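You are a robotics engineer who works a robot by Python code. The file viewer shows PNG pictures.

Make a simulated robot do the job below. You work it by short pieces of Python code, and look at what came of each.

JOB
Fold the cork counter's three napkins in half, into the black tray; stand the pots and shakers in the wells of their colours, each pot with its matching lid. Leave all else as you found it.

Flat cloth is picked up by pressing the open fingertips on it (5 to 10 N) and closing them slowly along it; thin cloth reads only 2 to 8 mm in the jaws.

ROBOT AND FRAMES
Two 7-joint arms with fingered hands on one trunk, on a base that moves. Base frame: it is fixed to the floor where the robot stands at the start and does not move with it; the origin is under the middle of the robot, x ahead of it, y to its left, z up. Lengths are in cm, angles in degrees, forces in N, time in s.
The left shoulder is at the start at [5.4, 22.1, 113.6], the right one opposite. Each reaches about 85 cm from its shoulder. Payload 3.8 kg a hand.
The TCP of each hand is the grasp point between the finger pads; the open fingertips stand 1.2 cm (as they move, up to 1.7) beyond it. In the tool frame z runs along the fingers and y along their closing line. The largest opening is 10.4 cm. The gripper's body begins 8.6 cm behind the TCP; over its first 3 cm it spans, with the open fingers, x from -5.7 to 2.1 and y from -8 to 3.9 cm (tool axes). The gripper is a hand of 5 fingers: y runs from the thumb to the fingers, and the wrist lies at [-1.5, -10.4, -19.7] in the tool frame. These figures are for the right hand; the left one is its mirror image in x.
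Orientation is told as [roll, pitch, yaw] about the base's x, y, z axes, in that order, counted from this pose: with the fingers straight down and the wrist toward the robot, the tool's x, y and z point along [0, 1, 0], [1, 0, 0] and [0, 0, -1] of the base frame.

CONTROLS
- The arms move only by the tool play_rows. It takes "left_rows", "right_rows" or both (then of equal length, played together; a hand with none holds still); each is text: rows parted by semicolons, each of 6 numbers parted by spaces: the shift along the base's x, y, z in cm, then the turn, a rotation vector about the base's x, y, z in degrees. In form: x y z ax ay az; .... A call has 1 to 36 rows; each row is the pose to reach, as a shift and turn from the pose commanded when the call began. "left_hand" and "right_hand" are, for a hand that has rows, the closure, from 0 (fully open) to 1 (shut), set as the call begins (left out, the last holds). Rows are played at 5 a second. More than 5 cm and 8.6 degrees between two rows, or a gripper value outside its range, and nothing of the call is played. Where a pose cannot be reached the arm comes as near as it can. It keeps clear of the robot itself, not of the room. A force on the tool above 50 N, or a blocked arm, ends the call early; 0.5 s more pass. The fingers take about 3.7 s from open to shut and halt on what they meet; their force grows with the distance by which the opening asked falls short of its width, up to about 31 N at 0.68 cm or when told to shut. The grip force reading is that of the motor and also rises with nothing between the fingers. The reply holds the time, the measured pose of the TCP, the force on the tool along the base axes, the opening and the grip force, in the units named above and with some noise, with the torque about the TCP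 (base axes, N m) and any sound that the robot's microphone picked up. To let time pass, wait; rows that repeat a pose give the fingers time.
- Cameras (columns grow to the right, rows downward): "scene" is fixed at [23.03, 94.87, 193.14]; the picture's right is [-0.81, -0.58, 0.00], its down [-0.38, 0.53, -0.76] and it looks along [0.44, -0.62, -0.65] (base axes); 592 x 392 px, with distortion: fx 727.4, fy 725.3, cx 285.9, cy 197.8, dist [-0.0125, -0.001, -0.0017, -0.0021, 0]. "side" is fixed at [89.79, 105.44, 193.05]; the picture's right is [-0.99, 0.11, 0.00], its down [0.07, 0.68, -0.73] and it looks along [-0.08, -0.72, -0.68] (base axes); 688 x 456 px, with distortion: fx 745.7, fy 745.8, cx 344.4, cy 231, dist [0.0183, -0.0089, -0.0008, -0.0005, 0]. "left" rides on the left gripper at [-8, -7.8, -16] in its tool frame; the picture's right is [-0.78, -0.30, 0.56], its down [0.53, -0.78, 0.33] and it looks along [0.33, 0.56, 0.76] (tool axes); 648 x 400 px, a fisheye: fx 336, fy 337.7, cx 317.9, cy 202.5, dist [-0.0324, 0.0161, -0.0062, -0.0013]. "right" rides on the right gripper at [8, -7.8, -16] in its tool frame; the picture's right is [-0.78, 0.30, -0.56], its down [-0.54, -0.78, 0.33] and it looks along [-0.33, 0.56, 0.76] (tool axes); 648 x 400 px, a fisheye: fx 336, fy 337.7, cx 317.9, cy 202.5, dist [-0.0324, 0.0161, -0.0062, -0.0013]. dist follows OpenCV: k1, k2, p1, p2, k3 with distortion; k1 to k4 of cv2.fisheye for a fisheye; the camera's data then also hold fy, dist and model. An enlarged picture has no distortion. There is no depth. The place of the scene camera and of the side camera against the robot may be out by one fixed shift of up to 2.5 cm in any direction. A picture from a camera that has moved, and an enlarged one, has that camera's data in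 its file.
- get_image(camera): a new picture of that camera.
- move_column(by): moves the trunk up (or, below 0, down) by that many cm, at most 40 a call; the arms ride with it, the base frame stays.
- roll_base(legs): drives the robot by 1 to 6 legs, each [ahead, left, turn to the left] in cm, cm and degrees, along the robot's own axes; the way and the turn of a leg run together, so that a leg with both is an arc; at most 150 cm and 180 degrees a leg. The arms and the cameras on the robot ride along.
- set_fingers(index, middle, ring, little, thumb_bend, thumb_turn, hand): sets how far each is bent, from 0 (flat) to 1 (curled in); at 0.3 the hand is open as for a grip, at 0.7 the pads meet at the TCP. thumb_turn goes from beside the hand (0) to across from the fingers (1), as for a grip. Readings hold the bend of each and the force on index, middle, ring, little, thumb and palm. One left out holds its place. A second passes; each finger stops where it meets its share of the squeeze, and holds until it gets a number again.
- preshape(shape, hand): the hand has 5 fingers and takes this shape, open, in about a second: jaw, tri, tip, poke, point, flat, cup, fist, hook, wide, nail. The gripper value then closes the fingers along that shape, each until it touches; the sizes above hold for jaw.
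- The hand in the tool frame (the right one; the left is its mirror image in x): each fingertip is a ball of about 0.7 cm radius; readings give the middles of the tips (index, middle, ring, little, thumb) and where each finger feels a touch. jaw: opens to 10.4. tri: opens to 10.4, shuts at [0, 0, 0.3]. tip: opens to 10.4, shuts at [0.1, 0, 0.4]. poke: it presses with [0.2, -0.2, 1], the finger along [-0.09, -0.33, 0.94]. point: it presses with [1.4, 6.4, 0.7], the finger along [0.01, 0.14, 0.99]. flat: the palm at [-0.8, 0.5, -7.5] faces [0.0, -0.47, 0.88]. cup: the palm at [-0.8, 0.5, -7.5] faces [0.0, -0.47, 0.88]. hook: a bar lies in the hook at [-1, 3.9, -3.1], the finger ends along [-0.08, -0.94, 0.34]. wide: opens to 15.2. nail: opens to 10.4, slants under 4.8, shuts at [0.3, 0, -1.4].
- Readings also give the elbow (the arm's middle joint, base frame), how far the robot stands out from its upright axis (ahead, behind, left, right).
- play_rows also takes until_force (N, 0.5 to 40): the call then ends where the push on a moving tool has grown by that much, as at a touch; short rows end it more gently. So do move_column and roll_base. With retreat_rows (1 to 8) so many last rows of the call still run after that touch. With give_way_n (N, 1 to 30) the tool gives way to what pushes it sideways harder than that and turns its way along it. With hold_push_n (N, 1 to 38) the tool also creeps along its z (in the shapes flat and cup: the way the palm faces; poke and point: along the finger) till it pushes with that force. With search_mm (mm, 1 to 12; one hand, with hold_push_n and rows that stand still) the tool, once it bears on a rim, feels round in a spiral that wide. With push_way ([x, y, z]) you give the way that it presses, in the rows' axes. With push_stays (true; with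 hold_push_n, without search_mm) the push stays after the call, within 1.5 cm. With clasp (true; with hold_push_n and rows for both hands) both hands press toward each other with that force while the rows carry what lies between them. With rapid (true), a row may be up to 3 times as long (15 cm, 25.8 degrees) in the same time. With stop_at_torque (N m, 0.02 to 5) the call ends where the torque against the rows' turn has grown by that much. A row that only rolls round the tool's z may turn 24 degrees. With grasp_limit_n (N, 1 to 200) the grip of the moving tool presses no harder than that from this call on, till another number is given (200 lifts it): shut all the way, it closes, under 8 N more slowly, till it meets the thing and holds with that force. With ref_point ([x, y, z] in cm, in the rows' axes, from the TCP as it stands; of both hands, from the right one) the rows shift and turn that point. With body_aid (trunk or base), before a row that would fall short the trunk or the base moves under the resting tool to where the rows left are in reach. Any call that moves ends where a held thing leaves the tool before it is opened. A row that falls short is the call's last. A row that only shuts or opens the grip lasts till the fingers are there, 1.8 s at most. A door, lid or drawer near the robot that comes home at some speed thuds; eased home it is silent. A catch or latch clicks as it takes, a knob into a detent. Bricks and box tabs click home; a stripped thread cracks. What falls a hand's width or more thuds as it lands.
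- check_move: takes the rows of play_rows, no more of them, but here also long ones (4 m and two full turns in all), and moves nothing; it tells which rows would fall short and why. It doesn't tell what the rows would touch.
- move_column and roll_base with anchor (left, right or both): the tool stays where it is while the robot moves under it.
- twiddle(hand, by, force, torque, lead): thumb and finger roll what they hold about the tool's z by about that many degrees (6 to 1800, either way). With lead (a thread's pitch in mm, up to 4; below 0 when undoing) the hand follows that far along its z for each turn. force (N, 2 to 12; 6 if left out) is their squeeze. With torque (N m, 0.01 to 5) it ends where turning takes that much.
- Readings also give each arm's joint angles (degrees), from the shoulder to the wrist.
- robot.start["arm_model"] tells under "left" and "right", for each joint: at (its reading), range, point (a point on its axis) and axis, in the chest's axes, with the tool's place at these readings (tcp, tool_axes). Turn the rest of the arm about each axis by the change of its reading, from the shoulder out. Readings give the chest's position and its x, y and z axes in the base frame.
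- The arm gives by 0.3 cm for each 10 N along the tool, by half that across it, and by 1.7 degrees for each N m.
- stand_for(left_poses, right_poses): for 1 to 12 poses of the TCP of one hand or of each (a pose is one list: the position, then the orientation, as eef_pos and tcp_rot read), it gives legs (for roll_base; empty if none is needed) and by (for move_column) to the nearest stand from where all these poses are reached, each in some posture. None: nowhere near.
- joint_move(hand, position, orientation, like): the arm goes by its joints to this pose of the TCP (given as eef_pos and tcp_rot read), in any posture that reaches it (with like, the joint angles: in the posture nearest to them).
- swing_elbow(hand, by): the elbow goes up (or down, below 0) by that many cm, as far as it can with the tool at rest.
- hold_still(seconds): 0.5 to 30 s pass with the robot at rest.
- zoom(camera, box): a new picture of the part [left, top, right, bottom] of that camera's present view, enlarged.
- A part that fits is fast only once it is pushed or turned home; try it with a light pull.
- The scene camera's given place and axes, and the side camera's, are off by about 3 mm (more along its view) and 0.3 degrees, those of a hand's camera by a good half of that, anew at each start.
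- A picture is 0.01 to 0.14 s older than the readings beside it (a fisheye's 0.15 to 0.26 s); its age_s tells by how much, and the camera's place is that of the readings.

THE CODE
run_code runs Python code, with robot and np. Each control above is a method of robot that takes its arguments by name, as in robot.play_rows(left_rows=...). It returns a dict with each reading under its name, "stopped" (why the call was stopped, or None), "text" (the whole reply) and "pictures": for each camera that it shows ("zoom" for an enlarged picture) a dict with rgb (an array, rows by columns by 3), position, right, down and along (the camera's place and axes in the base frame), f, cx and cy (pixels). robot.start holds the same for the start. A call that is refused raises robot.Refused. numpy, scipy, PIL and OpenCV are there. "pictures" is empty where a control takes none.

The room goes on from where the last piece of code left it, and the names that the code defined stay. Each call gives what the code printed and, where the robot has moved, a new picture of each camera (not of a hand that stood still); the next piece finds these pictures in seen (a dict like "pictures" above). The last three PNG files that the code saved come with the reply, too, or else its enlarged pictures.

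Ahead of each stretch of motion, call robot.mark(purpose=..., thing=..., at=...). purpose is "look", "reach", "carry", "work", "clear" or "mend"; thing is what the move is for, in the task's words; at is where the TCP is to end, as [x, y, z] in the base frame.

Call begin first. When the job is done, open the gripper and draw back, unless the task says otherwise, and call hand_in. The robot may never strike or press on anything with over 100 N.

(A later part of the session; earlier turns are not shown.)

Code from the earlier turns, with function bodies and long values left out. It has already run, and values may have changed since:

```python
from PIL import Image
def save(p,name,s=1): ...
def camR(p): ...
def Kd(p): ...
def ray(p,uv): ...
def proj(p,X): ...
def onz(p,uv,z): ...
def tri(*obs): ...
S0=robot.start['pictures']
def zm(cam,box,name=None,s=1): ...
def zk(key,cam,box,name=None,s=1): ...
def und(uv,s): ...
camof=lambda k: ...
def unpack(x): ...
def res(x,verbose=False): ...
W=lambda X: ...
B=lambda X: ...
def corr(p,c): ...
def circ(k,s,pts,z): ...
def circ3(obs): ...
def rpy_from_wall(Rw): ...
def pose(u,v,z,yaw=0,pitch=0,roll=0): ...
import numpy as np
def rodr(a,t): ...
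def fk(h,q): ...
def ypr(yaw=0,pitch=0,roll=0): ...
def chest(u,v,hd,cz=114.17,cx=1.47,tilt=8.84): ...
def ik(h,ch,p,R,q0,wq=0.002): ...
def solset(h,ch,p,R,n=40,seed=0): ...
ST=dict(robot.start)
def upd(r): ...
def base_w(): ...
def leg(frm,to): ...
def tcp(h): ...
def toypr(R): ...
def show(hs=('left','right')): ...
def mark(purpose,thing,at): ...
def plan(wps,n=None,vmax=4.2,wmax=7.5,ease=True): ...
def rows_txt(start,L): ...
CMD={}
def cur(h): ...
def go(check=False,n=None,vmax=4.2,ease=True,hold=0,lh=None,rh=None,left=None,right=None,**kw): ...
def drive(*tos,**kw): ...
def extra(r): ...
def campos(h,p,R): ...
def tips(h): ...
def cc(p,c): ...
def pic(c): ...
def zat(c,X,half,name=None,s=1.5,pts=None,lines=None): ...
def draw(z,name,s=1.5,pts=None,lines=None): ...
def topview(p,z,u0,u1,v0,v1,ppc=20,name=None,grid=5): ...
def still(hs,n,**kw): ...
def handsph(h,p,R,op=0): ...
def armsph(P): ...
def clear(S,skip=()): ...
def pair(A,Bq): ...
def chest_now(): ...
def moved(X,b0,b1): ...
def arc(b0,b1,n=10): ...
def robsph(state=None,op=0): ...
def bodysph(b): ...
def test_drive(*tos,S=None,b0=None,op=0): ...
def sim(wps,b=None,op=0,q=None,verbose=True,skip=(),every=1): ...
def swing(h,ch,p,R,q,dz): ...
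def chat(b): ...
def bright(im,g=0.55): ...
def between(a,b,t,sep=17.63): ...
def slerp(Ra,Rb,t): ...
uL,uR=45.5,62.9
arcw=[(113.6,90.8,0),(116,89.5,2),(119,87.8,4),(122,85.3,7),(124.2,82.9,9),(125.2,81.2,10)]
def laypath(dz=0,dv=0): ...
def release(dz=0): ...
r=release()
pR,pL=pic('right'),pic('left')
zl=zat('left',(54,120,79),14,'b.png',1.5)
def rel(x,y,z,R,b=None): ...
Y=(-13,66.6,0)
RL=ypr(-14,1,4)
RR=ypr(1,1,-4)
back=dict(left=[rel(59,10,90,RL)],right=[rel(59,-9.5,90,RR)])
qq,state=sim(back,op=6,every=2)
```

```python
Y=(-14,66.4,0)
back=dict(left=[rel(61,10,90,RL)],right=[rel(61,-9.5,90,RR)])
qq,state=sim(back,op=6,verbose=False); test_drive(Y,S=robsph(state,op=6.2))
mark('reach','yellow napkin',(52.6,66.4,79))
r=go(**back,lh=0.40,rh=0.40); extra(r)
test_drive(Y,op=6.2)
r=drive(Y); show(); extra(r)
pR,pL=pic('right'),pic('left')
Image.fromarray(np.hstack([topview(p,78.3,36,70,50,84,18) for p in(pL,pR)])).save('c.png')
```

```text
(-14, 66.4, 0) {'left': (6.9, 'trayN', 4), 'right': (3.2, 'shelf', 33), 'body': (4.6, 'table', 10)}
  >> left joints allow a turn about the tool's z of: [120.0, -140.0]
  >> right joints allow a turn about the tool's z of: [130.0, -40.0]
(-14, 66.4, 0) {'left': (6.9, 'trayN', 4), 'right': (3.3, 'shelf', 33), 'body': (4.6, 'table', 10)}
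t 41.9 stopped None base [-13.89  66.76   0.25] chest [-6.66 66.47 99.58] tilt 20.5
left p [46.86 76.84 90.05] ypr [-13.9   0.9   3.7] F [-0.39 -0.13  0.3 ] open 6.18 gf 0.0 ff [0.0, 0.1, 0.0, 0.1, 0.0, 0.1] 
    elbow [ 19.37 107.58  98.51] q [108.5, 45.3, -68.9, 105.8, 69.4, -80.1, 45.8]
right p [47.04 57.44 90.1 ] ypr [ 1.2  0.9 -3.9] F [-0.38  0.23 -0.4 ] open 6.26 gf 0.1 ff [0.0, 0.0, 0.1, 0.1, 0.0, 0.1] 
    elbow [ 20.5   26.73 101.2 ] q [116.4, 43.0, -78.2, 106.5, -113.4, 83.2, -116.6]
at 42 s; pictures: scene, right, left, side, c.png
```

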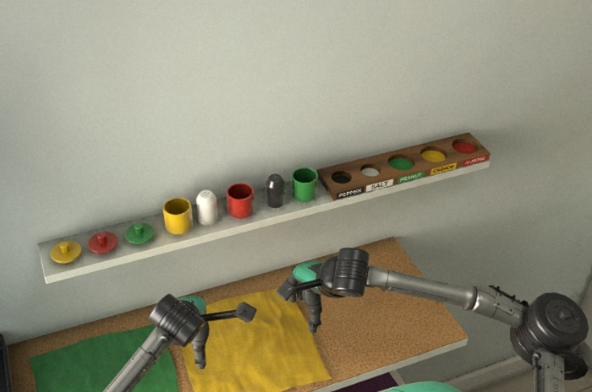

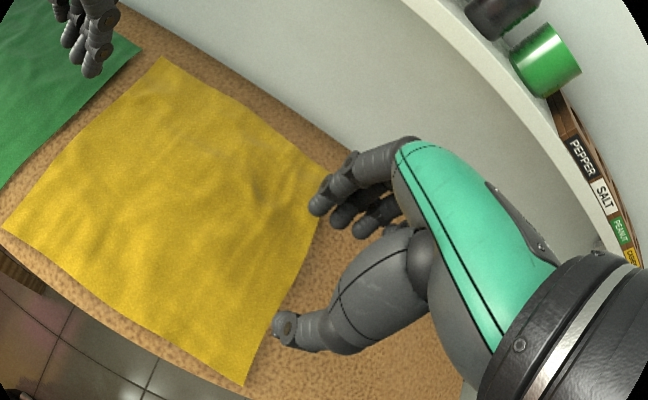

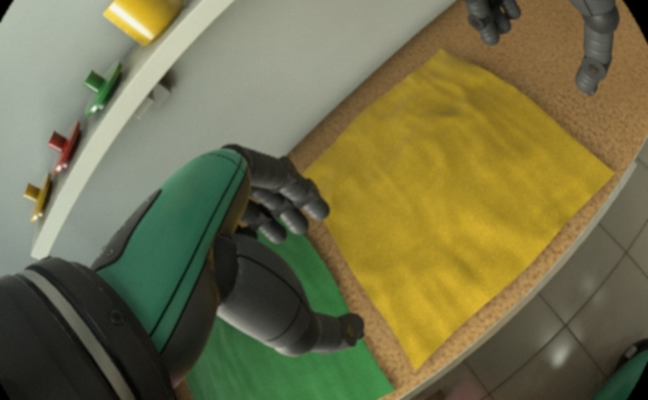

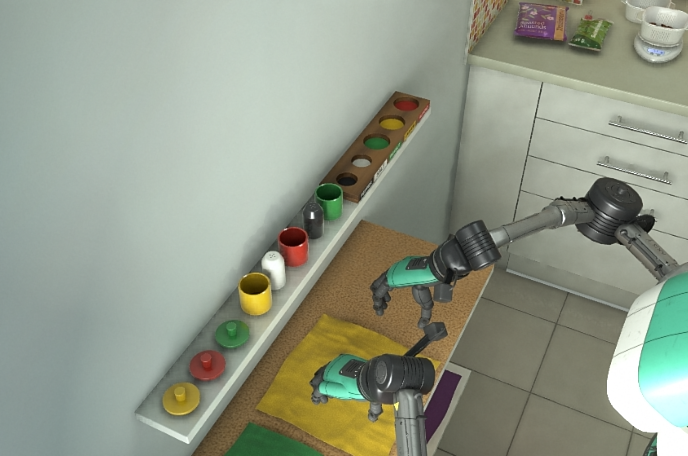

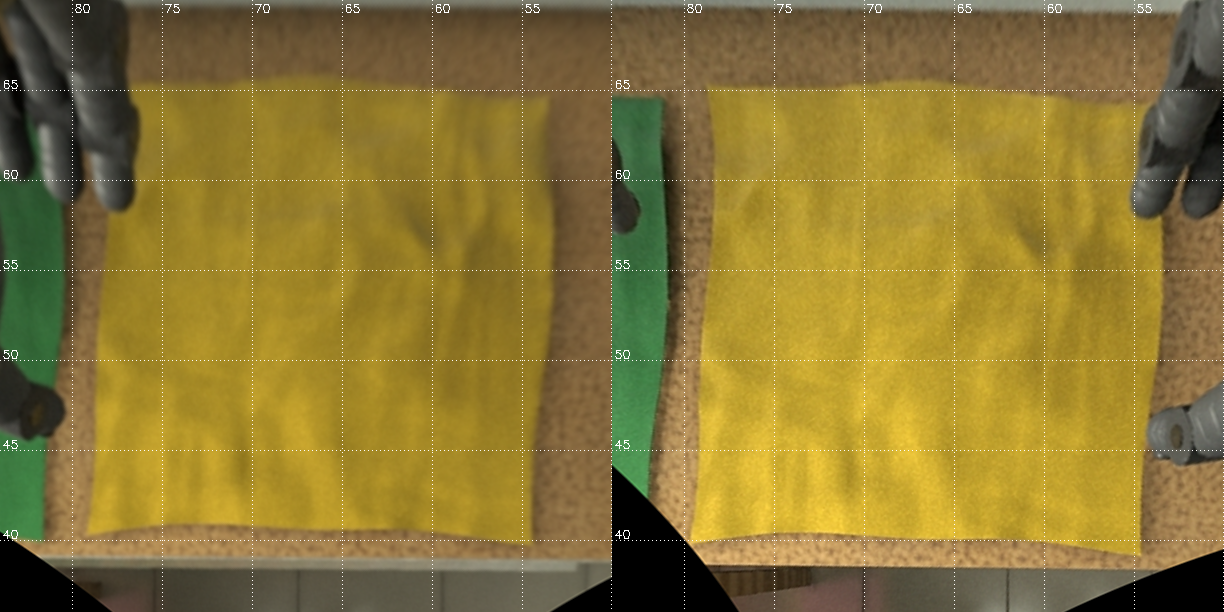

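```python
def press_on(pl,pr):
    pl,pr=np.array(pl,float),np.array(pr,float)
    r=go(left=[(pl+[-0.8,0.2,3.5],RL),(pl,RL)],right=[(pr+[-0.8,0,3.5],RR),(pr,RR)]); extra(r)
    r=still(('left','right'),5,hold_push_n=7); extra(r); return r
mark('reach','yellow napkin',(52.4,66.1,78.8))
r=press_on((52.8,75.0,79.6),(51.95,57.2,79.6)); show()
```

```text
>> left joints allow a turn about the tool's z of: [100.0, -120.0]
  >> right joints allow a turn about the tool's z of: [120.0, -40.0]
  >> left joints allow a turn about the tool's z of: [100.0, -120.0]
  >> right joints allow a turn about the tool's z of: [120.0, -40.0]
t 44.5 stopped None base [-13.89  66.75   0.25] chest [-6.79 66.46 99.68] tilt 20.4
left p [52.83 74.93 78.83] ypr [-13.9   0.9   3.7] F [0.4  0.49 7.2 ] open 6.18 gf 0.2 ff [0.0, 0.1, 0.0, 0.0, 0.0, 0.0] 
    elbow [ 21.23 104.51  94.21] q [99.2, 38.0, -75.6, 93.2, 59.2, -66.6, 43.7]
right p [51.97 57.27 78.82] ypr [ 1.3  0.9 -4. ] F [ 0.76 -0.82  6.8 ] open 6.26 gf 0.1 ff [0.0, 0.1, 0.0, 0.0, 0.1, 0.0] 
    elbow [21.48 27.98 96.59] q [105.9, 40.1, -84.5, 98.0, -124.0, 70.0, -117.2]
at 45 s; pictures: scene, right, left, side
```

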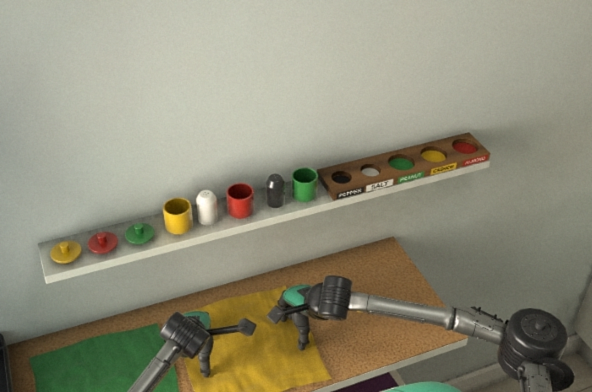

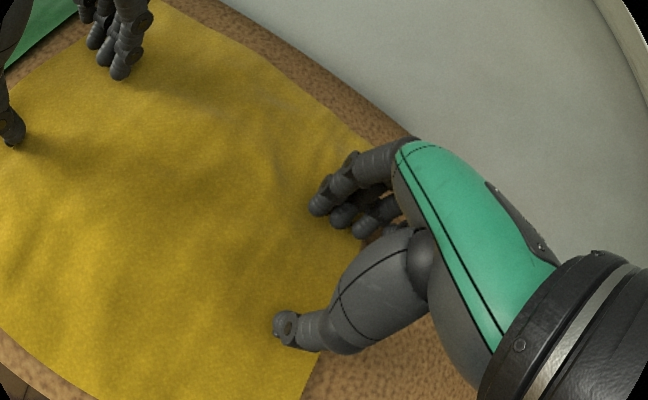

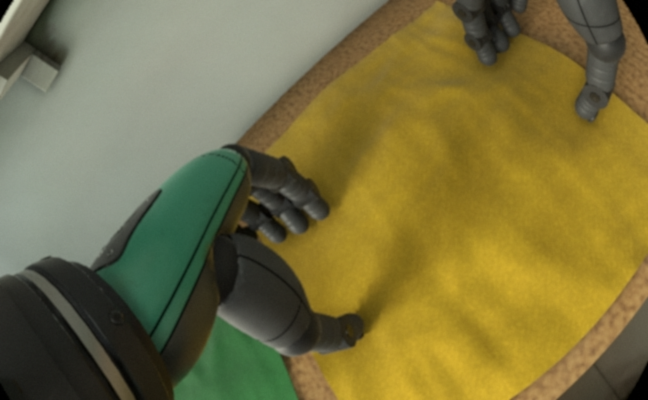

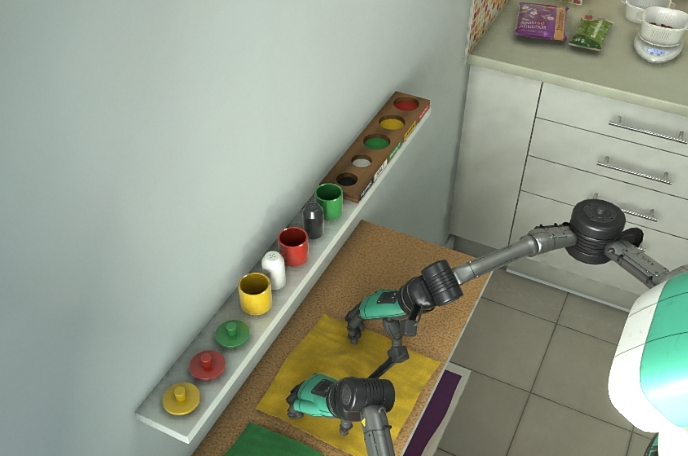

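```python
mark('work','yellow napkin',(52.4,66.1,78.8))
r=still(('left','right'),4,left_hand=1,right_hand=1,hold_push_n=7); show(); extra(r)
print(ST['left_fingertips'],ST['right_fingertips'])
pR,pL=pic('right'),pic('left')
Image.fromarray(np.hstack([topview(p,78.3,36,70,50,84,18) for p in(pL,pR)])).save('c.png')
zat('side',(52,66,80),14,'b.png',1.7)
```

```text
t 48.0 stopped stopped in row 3 (left hand): the held thing left the tool; the commanded pose is now the measured one base [-13.89  66.74   0.25] chest [-6.66 66.46 99.6 ] tilt 20.5
left p [52.89 74.9  78.81] ypr [-14.    1.4   4. ] F [ 0.35 -0.37  2.  ] open 0.06 gf 0.1 ff [0.0, 0.0, 0.0, 0.0, 0.0, 0.1] 
    elbow [ 21.12 104.65  94.11] q [99.0, 38.4, -75.4, 93.7, 59.0, -66.1, 43.8]
right p [52.12 57.4  78.72] ypr [ 1.   1.4 -3.9] F [-0.35  0.73  0.8 ] open 0.58 gf 30.8 ff [0.1, 0.0, 0.1, 0.0, 0.1, 0.0] 
    elbow [21.56 28.02 96.62] q [105.9, 40.0, -84.6, 98.2, -124.9, 70.1, -116.5]
  >> left joints allow a turn about the tool's z of: [100.0, -120.0]
  >> right joints allow a turn about the tool's z of: [120.0, -40.0]
  >> stopped in row 3 (left hand): the held thing left the tool; the commanded pose is now the measured one
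[[-0.63, -0.32, 0.21], [1.09, 1.37, 0.43], [2.78, 0.77, -0.06], [4.26, 0.22, -1.2], [0.51, -0.37, 0.09]] [[0.47, -0.92, 0.0], [-1.17, 1.31, 0.14], [-2.71, -0.15, -0.13], [-4.19, 0.2, -1.22], [-0.39, -0.02, -0.43]]
at 48 s; pictures: scene, right, left, side, c.png, b.png
```

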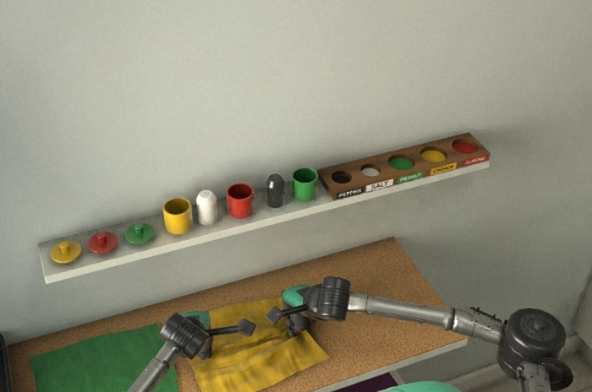

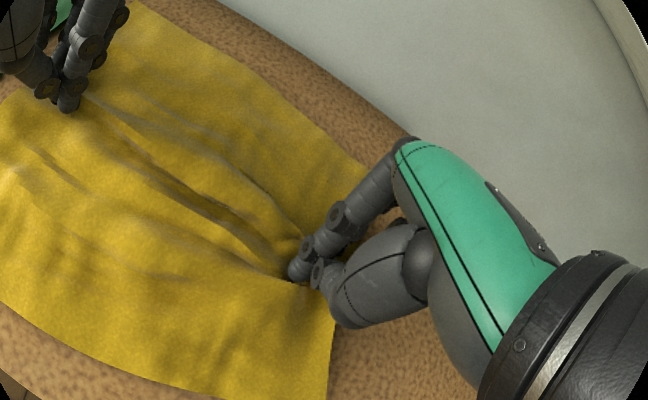

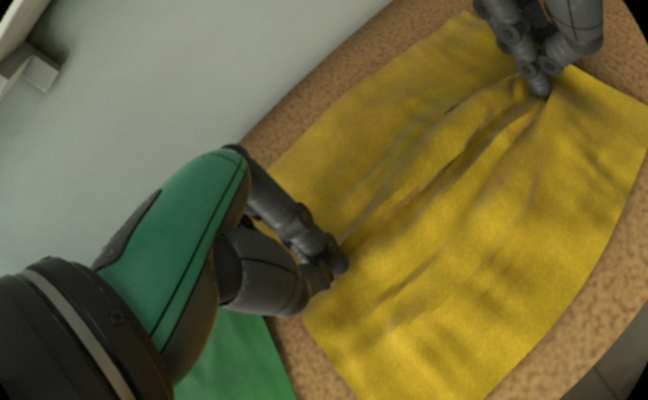

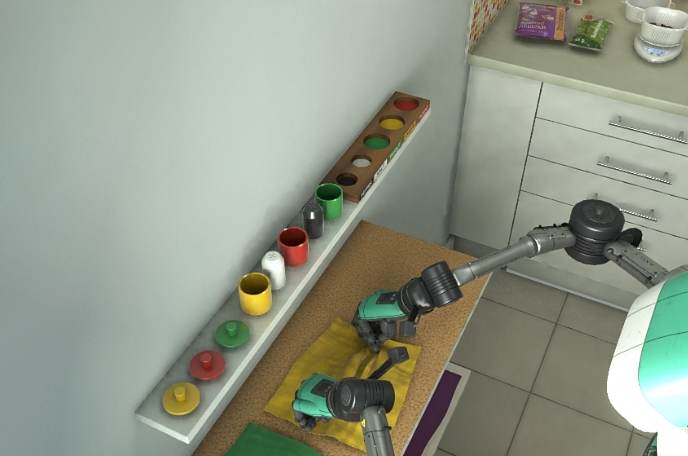

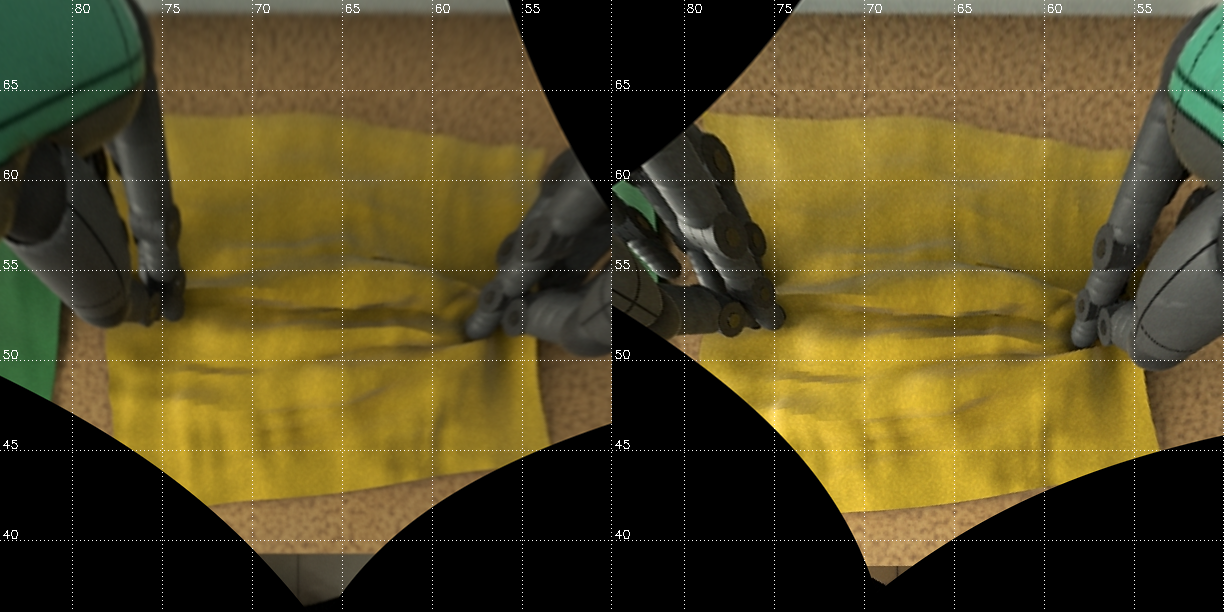

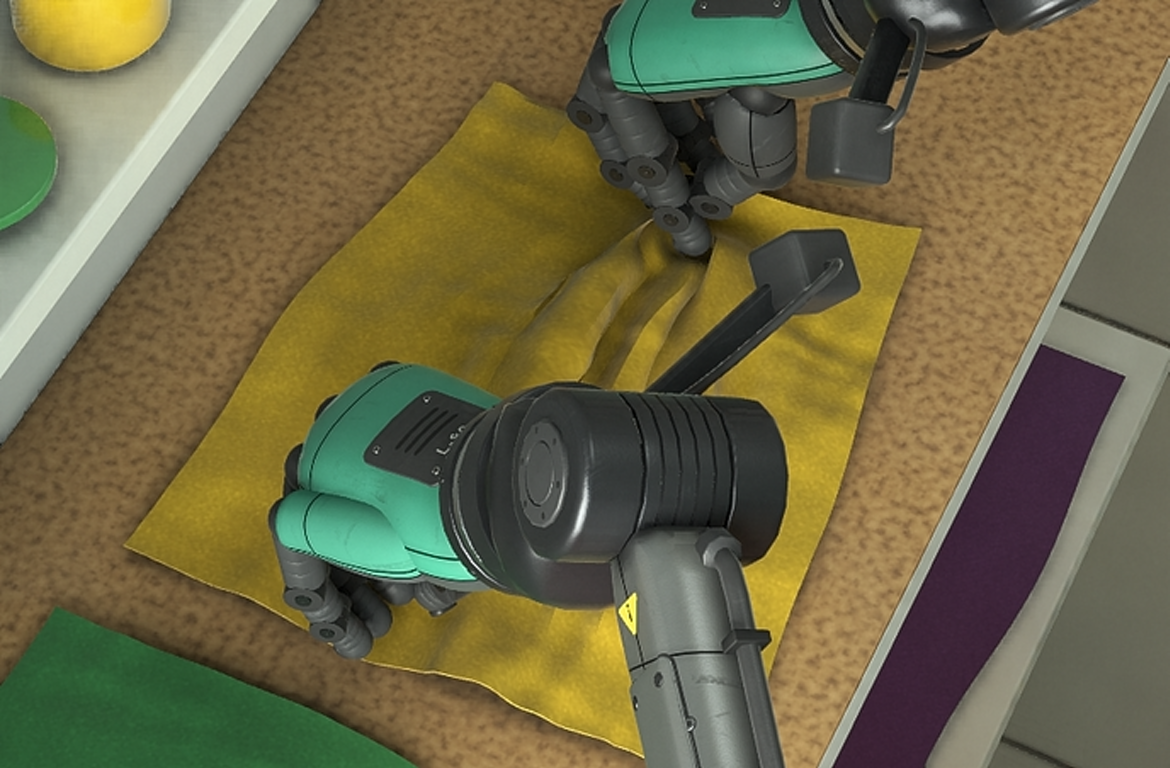

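```python
r=still(('left',),3,left_hand=1); extra(r); print(ST['left_fingertips'],ST['left_opening'],ST['left_grasp_force'])
CMD.clear()
pl,pr=tcp('left')[0],tcp('right')[0]
mark('work','yellow napkin',(51,66.1,95))
r=go(left=[(pl+[0,0,4],RL)],right=[(pr+[0,0,4],RR)],n=5); show(); extra(r)
print(ST['left_fingertips'],ST['right_fingertips'])
zat('scene',(52,66,80),13,'a.png',1.7); zat('side',(52,66,80),14,'b.png',1.5)
```

```text
>> left joints allow a turn about the tool's z of: [100.0, -120.0]
[[-0.6, -0.56, 0.14], [1.08, 1.05, 0.37], [2.72, 0.2, -0.24], [4.26, 0.22, -1.2], [0.44, 0.61, -0.08]] 0.0 31.2
t 50.8 stopped None base [-13.89  66.75   0.25] chest [-6.62 66.47 99.61] tilt 20.5
left p [52.94 74.84 82.68] ypr [-14.    0.8   4. ] F [-0.19  0.11  0.1 ] open 0.0 gf 3.4 ff [0.0, 0.1, 0.0, 0.1, 0.1, 0.0] 
    elbow [ 21.7  104.19  95.48] q [102.2, 37.3, -72.9, 92.6, 62.3, -70.7, 42.0]
right p [52.15 57.34 82.65] ypr [ 1.   0.9 -4.1] F [-0.47  0.17 -0.5 ] open 0.43 gf 30.9 ff [0.0, 0.1, 0.0, 0.0, 0.1, 0.0] 
    elbow [21.68 28.22 98.1 ] q [109.2, 39.6, -82.2, 97.4, -120.5, 73.7, -118.9]
  >> left joints allow a turn about the tool's z of: [100.0, -120.0]
  >> right joints allow a turn about the tool's z of: [110.0, -40.0]
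[[-0.67, -0.25, 0.08], [1.21, 1.19, 0.47], [2.7, 0.16, 0.0], [4.2, 0.58, -1.22], [0.37, 0.4, 0.11]] [[0.54, -0.84, -0.16], [-1.13, 1.19, 0.2], [-2.59, -0.41, -0.2], [-4.19, 0.2, -1.22], [-0.34, 0.13, -0.34]]
at 51 s; pictures: scene, right, left, side, a.png, b.png
```

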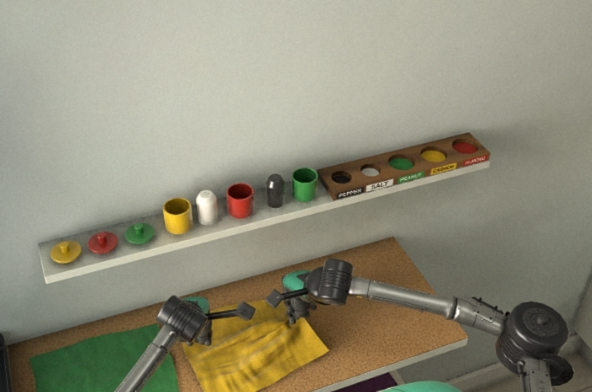

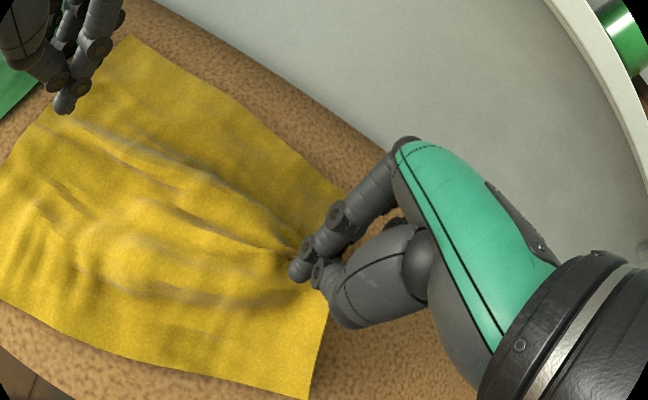

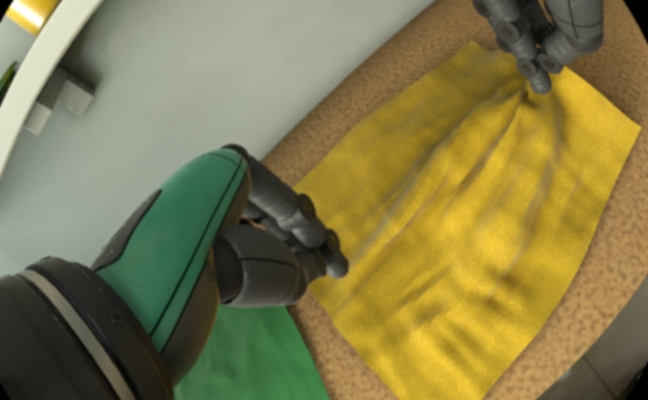

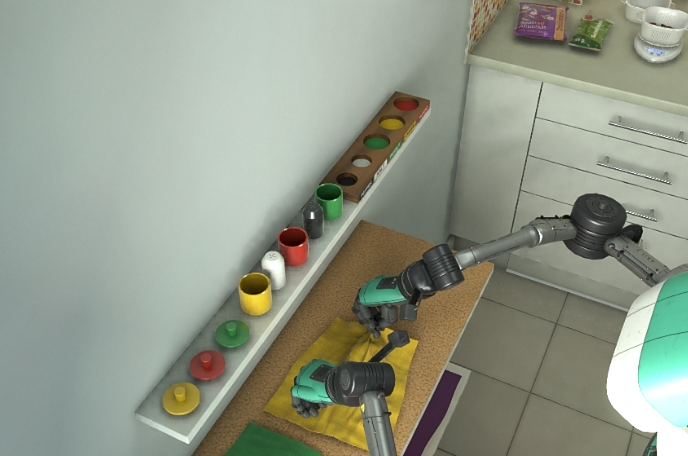

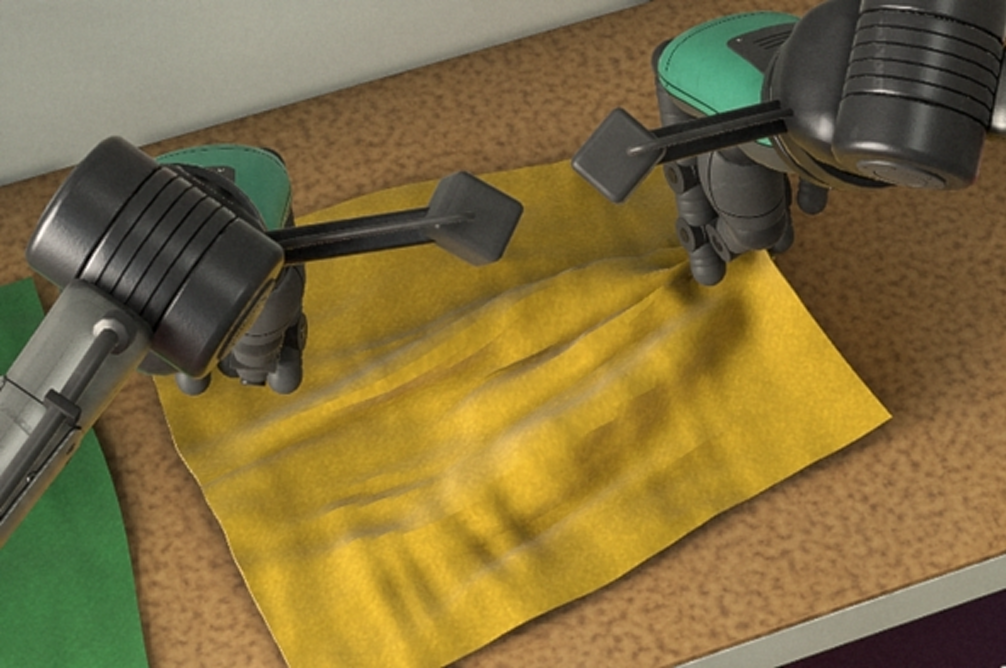

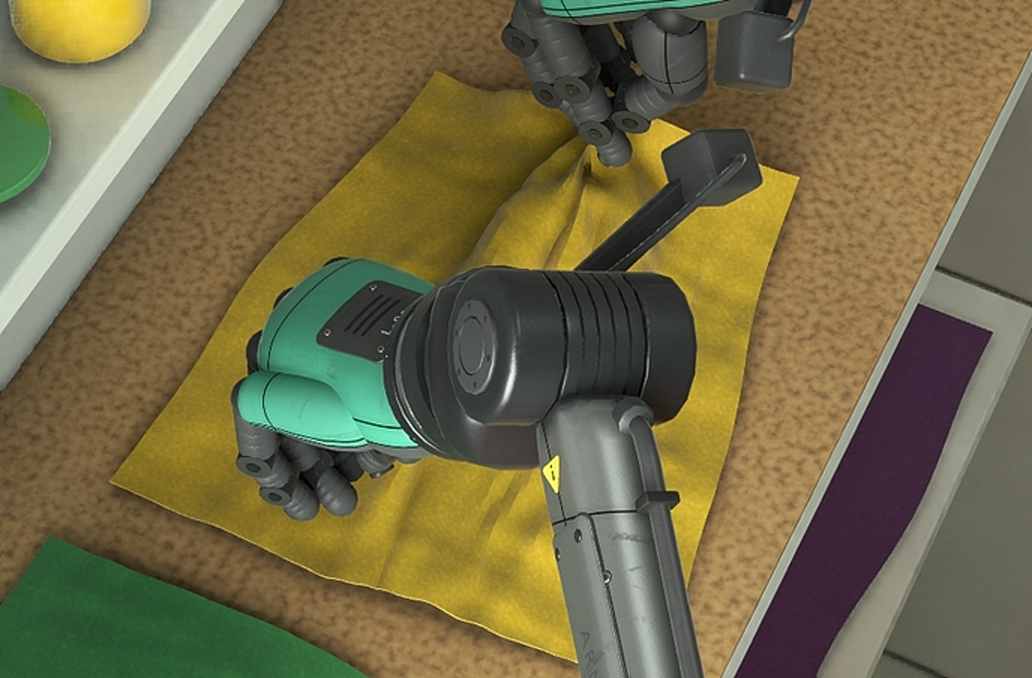

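```python
pR,pL=pic('right'),pic('left')
Image.fromarray(np.hstack([topview(p,78.3,36,70,50,84,18) for p in(pL,pR)])).save('c.png')
zs=zat('side',(52,72,79),13); zc=zat('scene',(52,72,79),13)
Image.fromarray(np.hstack([topview(p,78.3,36,70,50,84,18) for p in(zs,zc)])).save('b.png')
zl=zat('left',(48,74,78),9,'a.png')
```

```text
at 51 s; pictures: c.png, b.png, a.png
```

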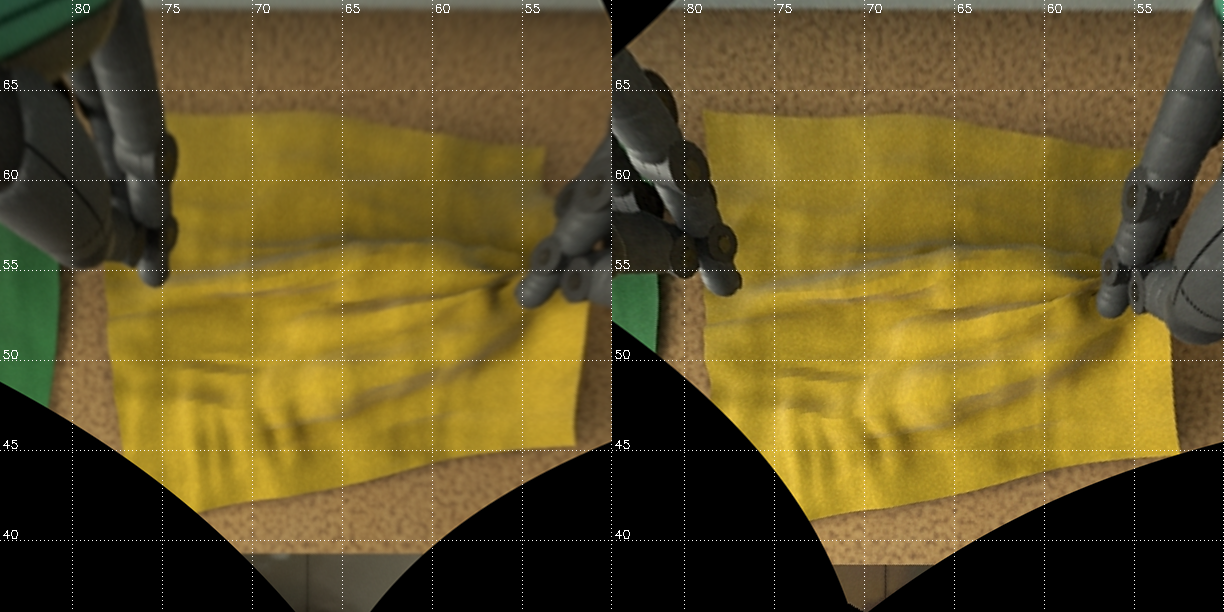

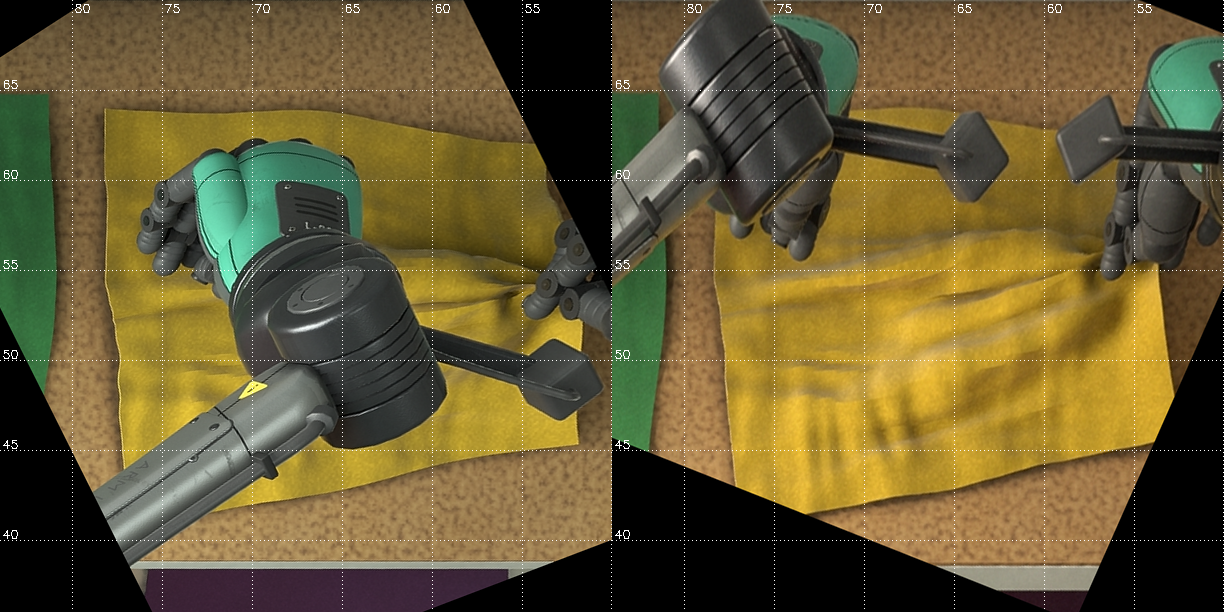

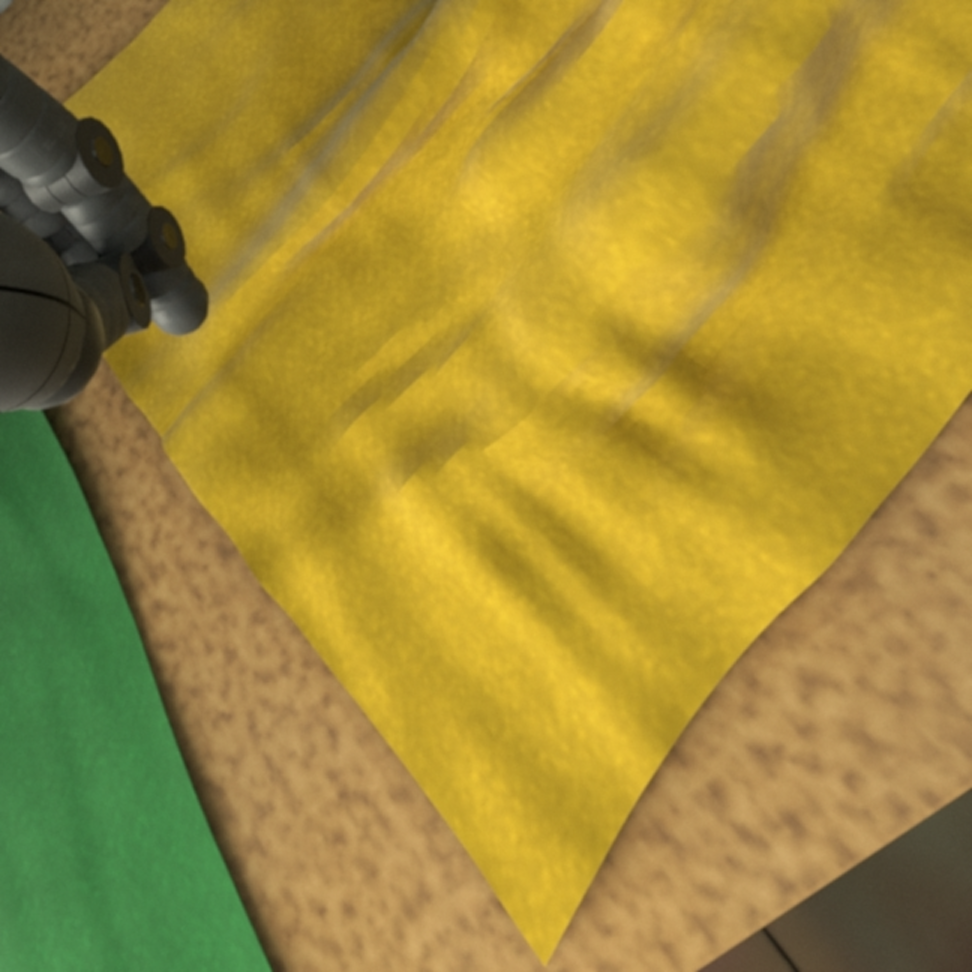

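```python
mark('mend','yellow napkin',(52.1,74.5,78.8))
RL2=ypr(-14,2.5,3.5)
r=go(left=[((52.1,74.5,79.9),RL2)],n=11,ease=False,lh=0.37); extra(r); print(ST['left_opening'])
r=still(('left',),5,hold_push_n=8); show(('left',)); print(tips('left'))
```

```text
>> left joints allow a turn about the tool's z of: [110.0, -130.0]
6.67
t 55.0 stopped None base [-13.89  66.75   0.25] chest [-6.7  66.46 99.62] tilt 20.5
left p [52.12 74.44 78.9 ] ypr [-14.2   2.    3.8] F [-0.16  0.25  8.2 ] open 6.53 gf 0.0 ff [0.1, 0.0, 0.0, 0.1, 0.0, 0.1] 
    elbow [ 20.95 104.8   93.71] q [97.9, 38.7, -74.3, 96.1, 57.1, -67.2, 45.3]
[[55.87 72.87 78.69]
 [56.27 74.5  78.52]
 [56.63 76.13 78.91]
 [56.86 77.59 79.91]
 [48.22 75.37 78.45]]
at 55 s; pictures: scene, left, side
```

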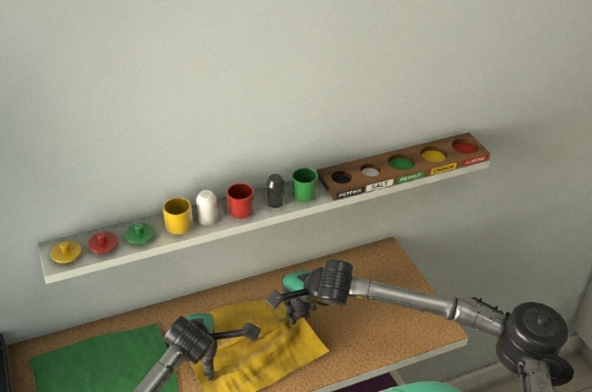

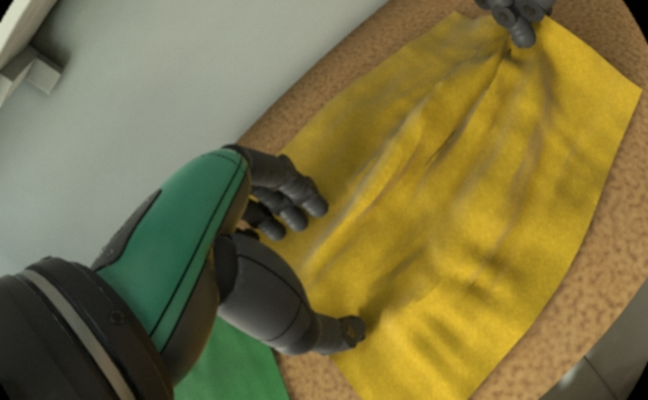

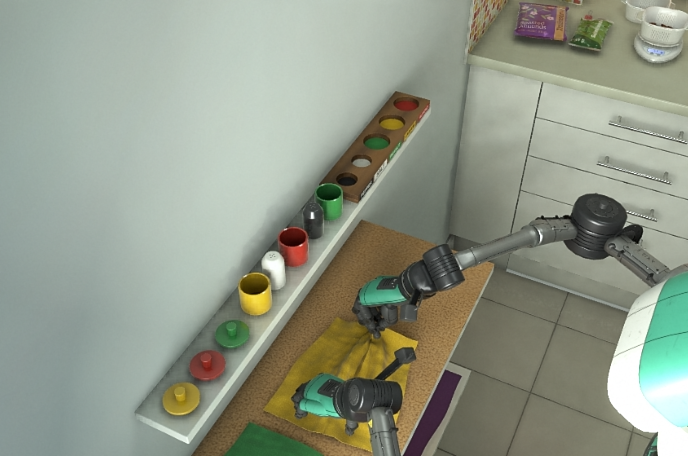

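```python
r=still(('left',),4,left_hand=1,hold_push_n=8); show(('left',)); extra(r)
print(ST['left_fingertips'])
pR,pL=pic('right'),pic('left')
Image.fromarray(np.hstack([topview(p,78.3,36,70,50,84,18) for p in(pL,pR)])).save('c.png')
zat('side',(52,73,79),9,'b.png',1.5); zat('scene',(52,73,79),9,'a.png',1.5)
```

```text
t 58.7 stopped None base [-13.87  66.75   0.25] chest [-6.66 66.46 99.62] tilt 20.5
left p [52.24 74.41 78.67] ypr [-14.2   2.7   3.6] F [ 1.48 -0.83  7.6 ] open 0.0 gf 31.4 ff [0.0, 0.1, 0.0, 0.0, 0.1, 0.0] 
    elbow [ 20.88 104.86  93.49] q [97.5, 38.8, -74.4, 96.4, 56.1, -66.6, 45.6]
  >> left joints allow a turn about the tool's z of: [110.0, -130.0]
[[-0.62, -0.27, 0.17], [1.06, -0.56, 0.05], [2.73, -0.02, 0.04], [4.16, 4.1, -1.21], [0.1, -0.74, -0.11]]
at 59 s; pictures: scene, left, side, c.png, b.png, a.png
```

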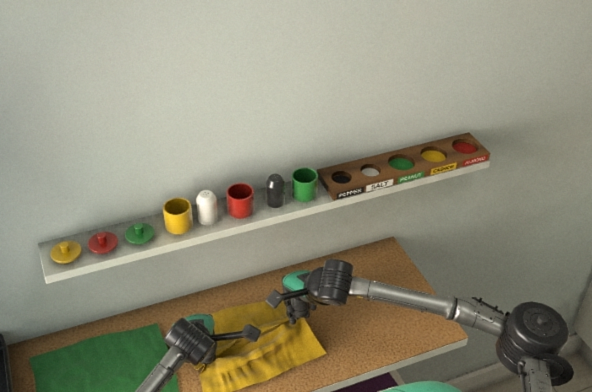

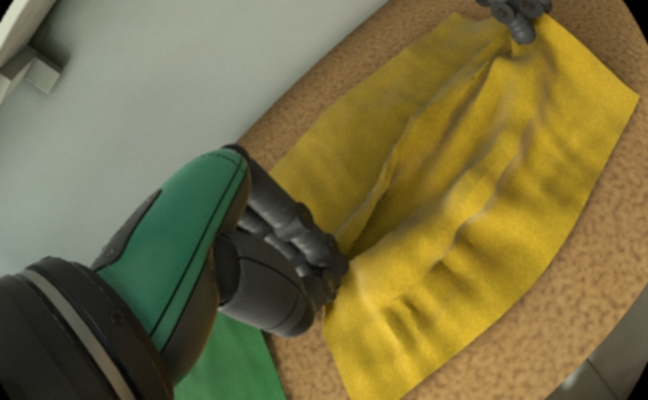

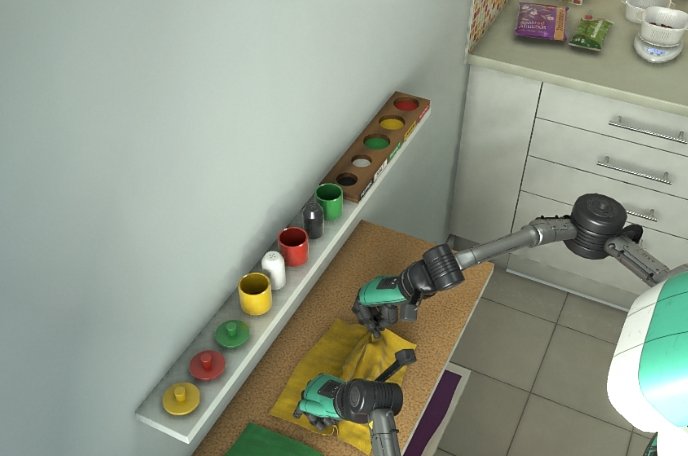

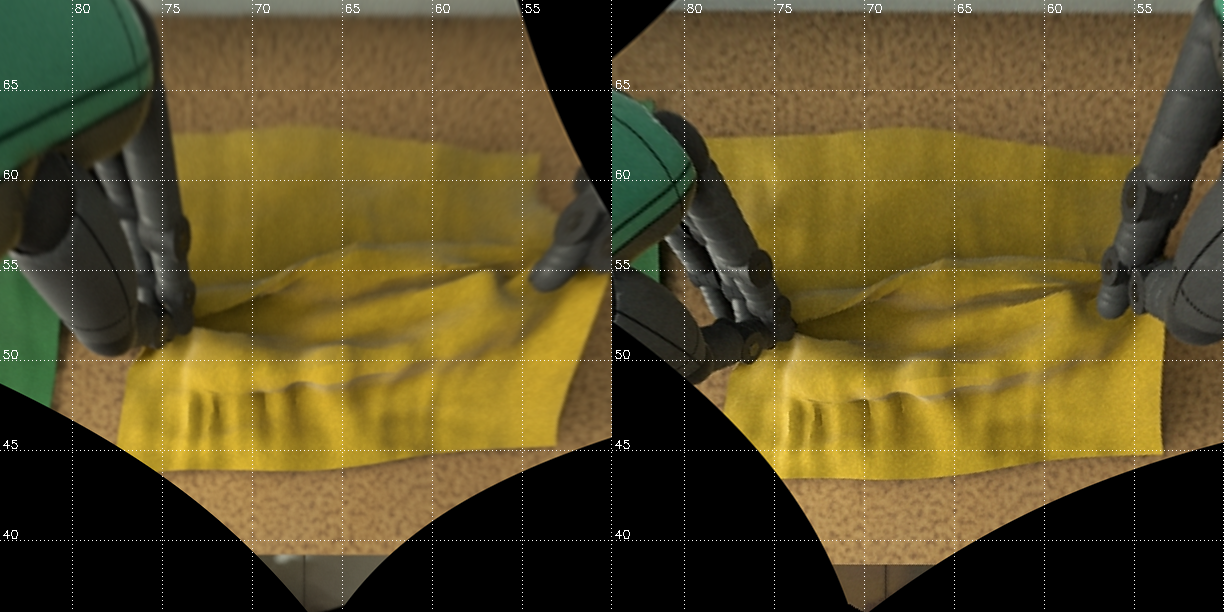

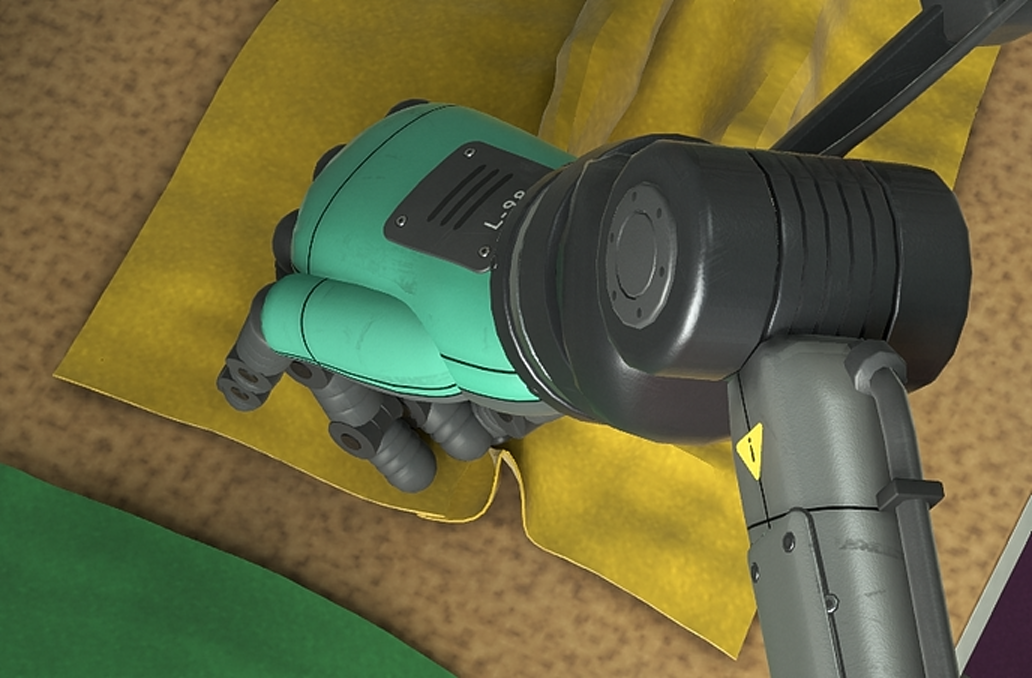

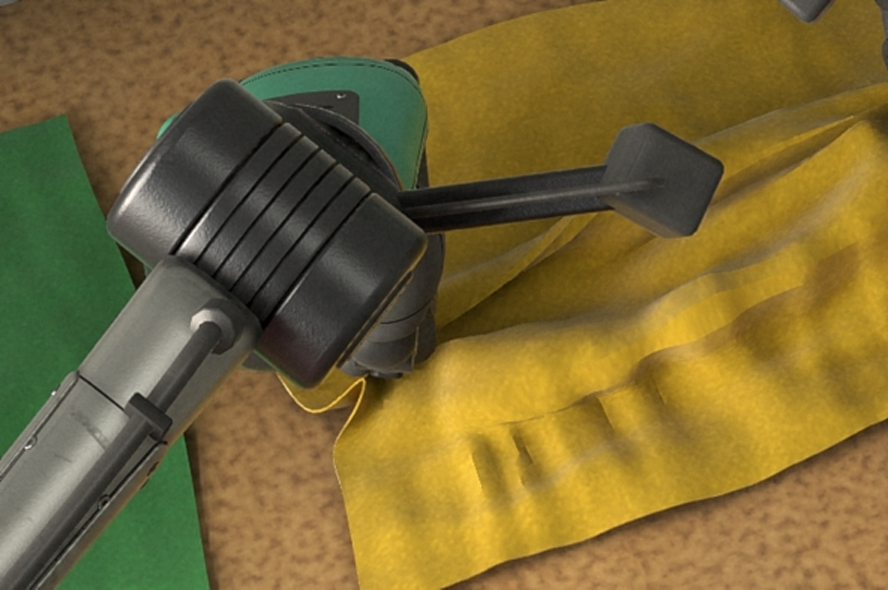

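```python
zs=zat('side',(52,73,79),9); zc=zat('scene',(52,73,79),9)
T3=lambda a,b:tri((zs,und(a,1.5)),(zc,und(b,1.5)))
top=T3((503,450),(362,380)); fb=T3((527,535),(335,447)); bb=T3((470,521),(318,412)); print(top,fb,bb)
FL=onz(zs,und((738,659),1.5),78.3); BL=onz(zs,und((53,376),1.5),78.3); print(FL,BL)
n=np.linalg.norm
print('front',n(FL-fb[0])+n(fb[0]-top[0]),'back',n(BL-bb[0])+n(bb[0]-top[0]))
zat('side',(52,77,79),4,'a.png',1.5); zat('right',(52,57,81),9,'b.png',1.3); zat('side',(52,56,80),7,'c.png',1.5)
```

```text
(array([50.97, 75.81, 79.21]), [0.04, 0.04]) (array([49.65, 77.13, 78.24]), [0.0, 0.0]) (array([51.21, 77.22, 77.94]), [0.04, 0.04])
[43.46 77.91 78.3 ] [62.57 78.5  78.3 ]
front 8.343047268856235 back 13.339439190065669
at 59 s; pictures: a.png, b.png, c.png
```

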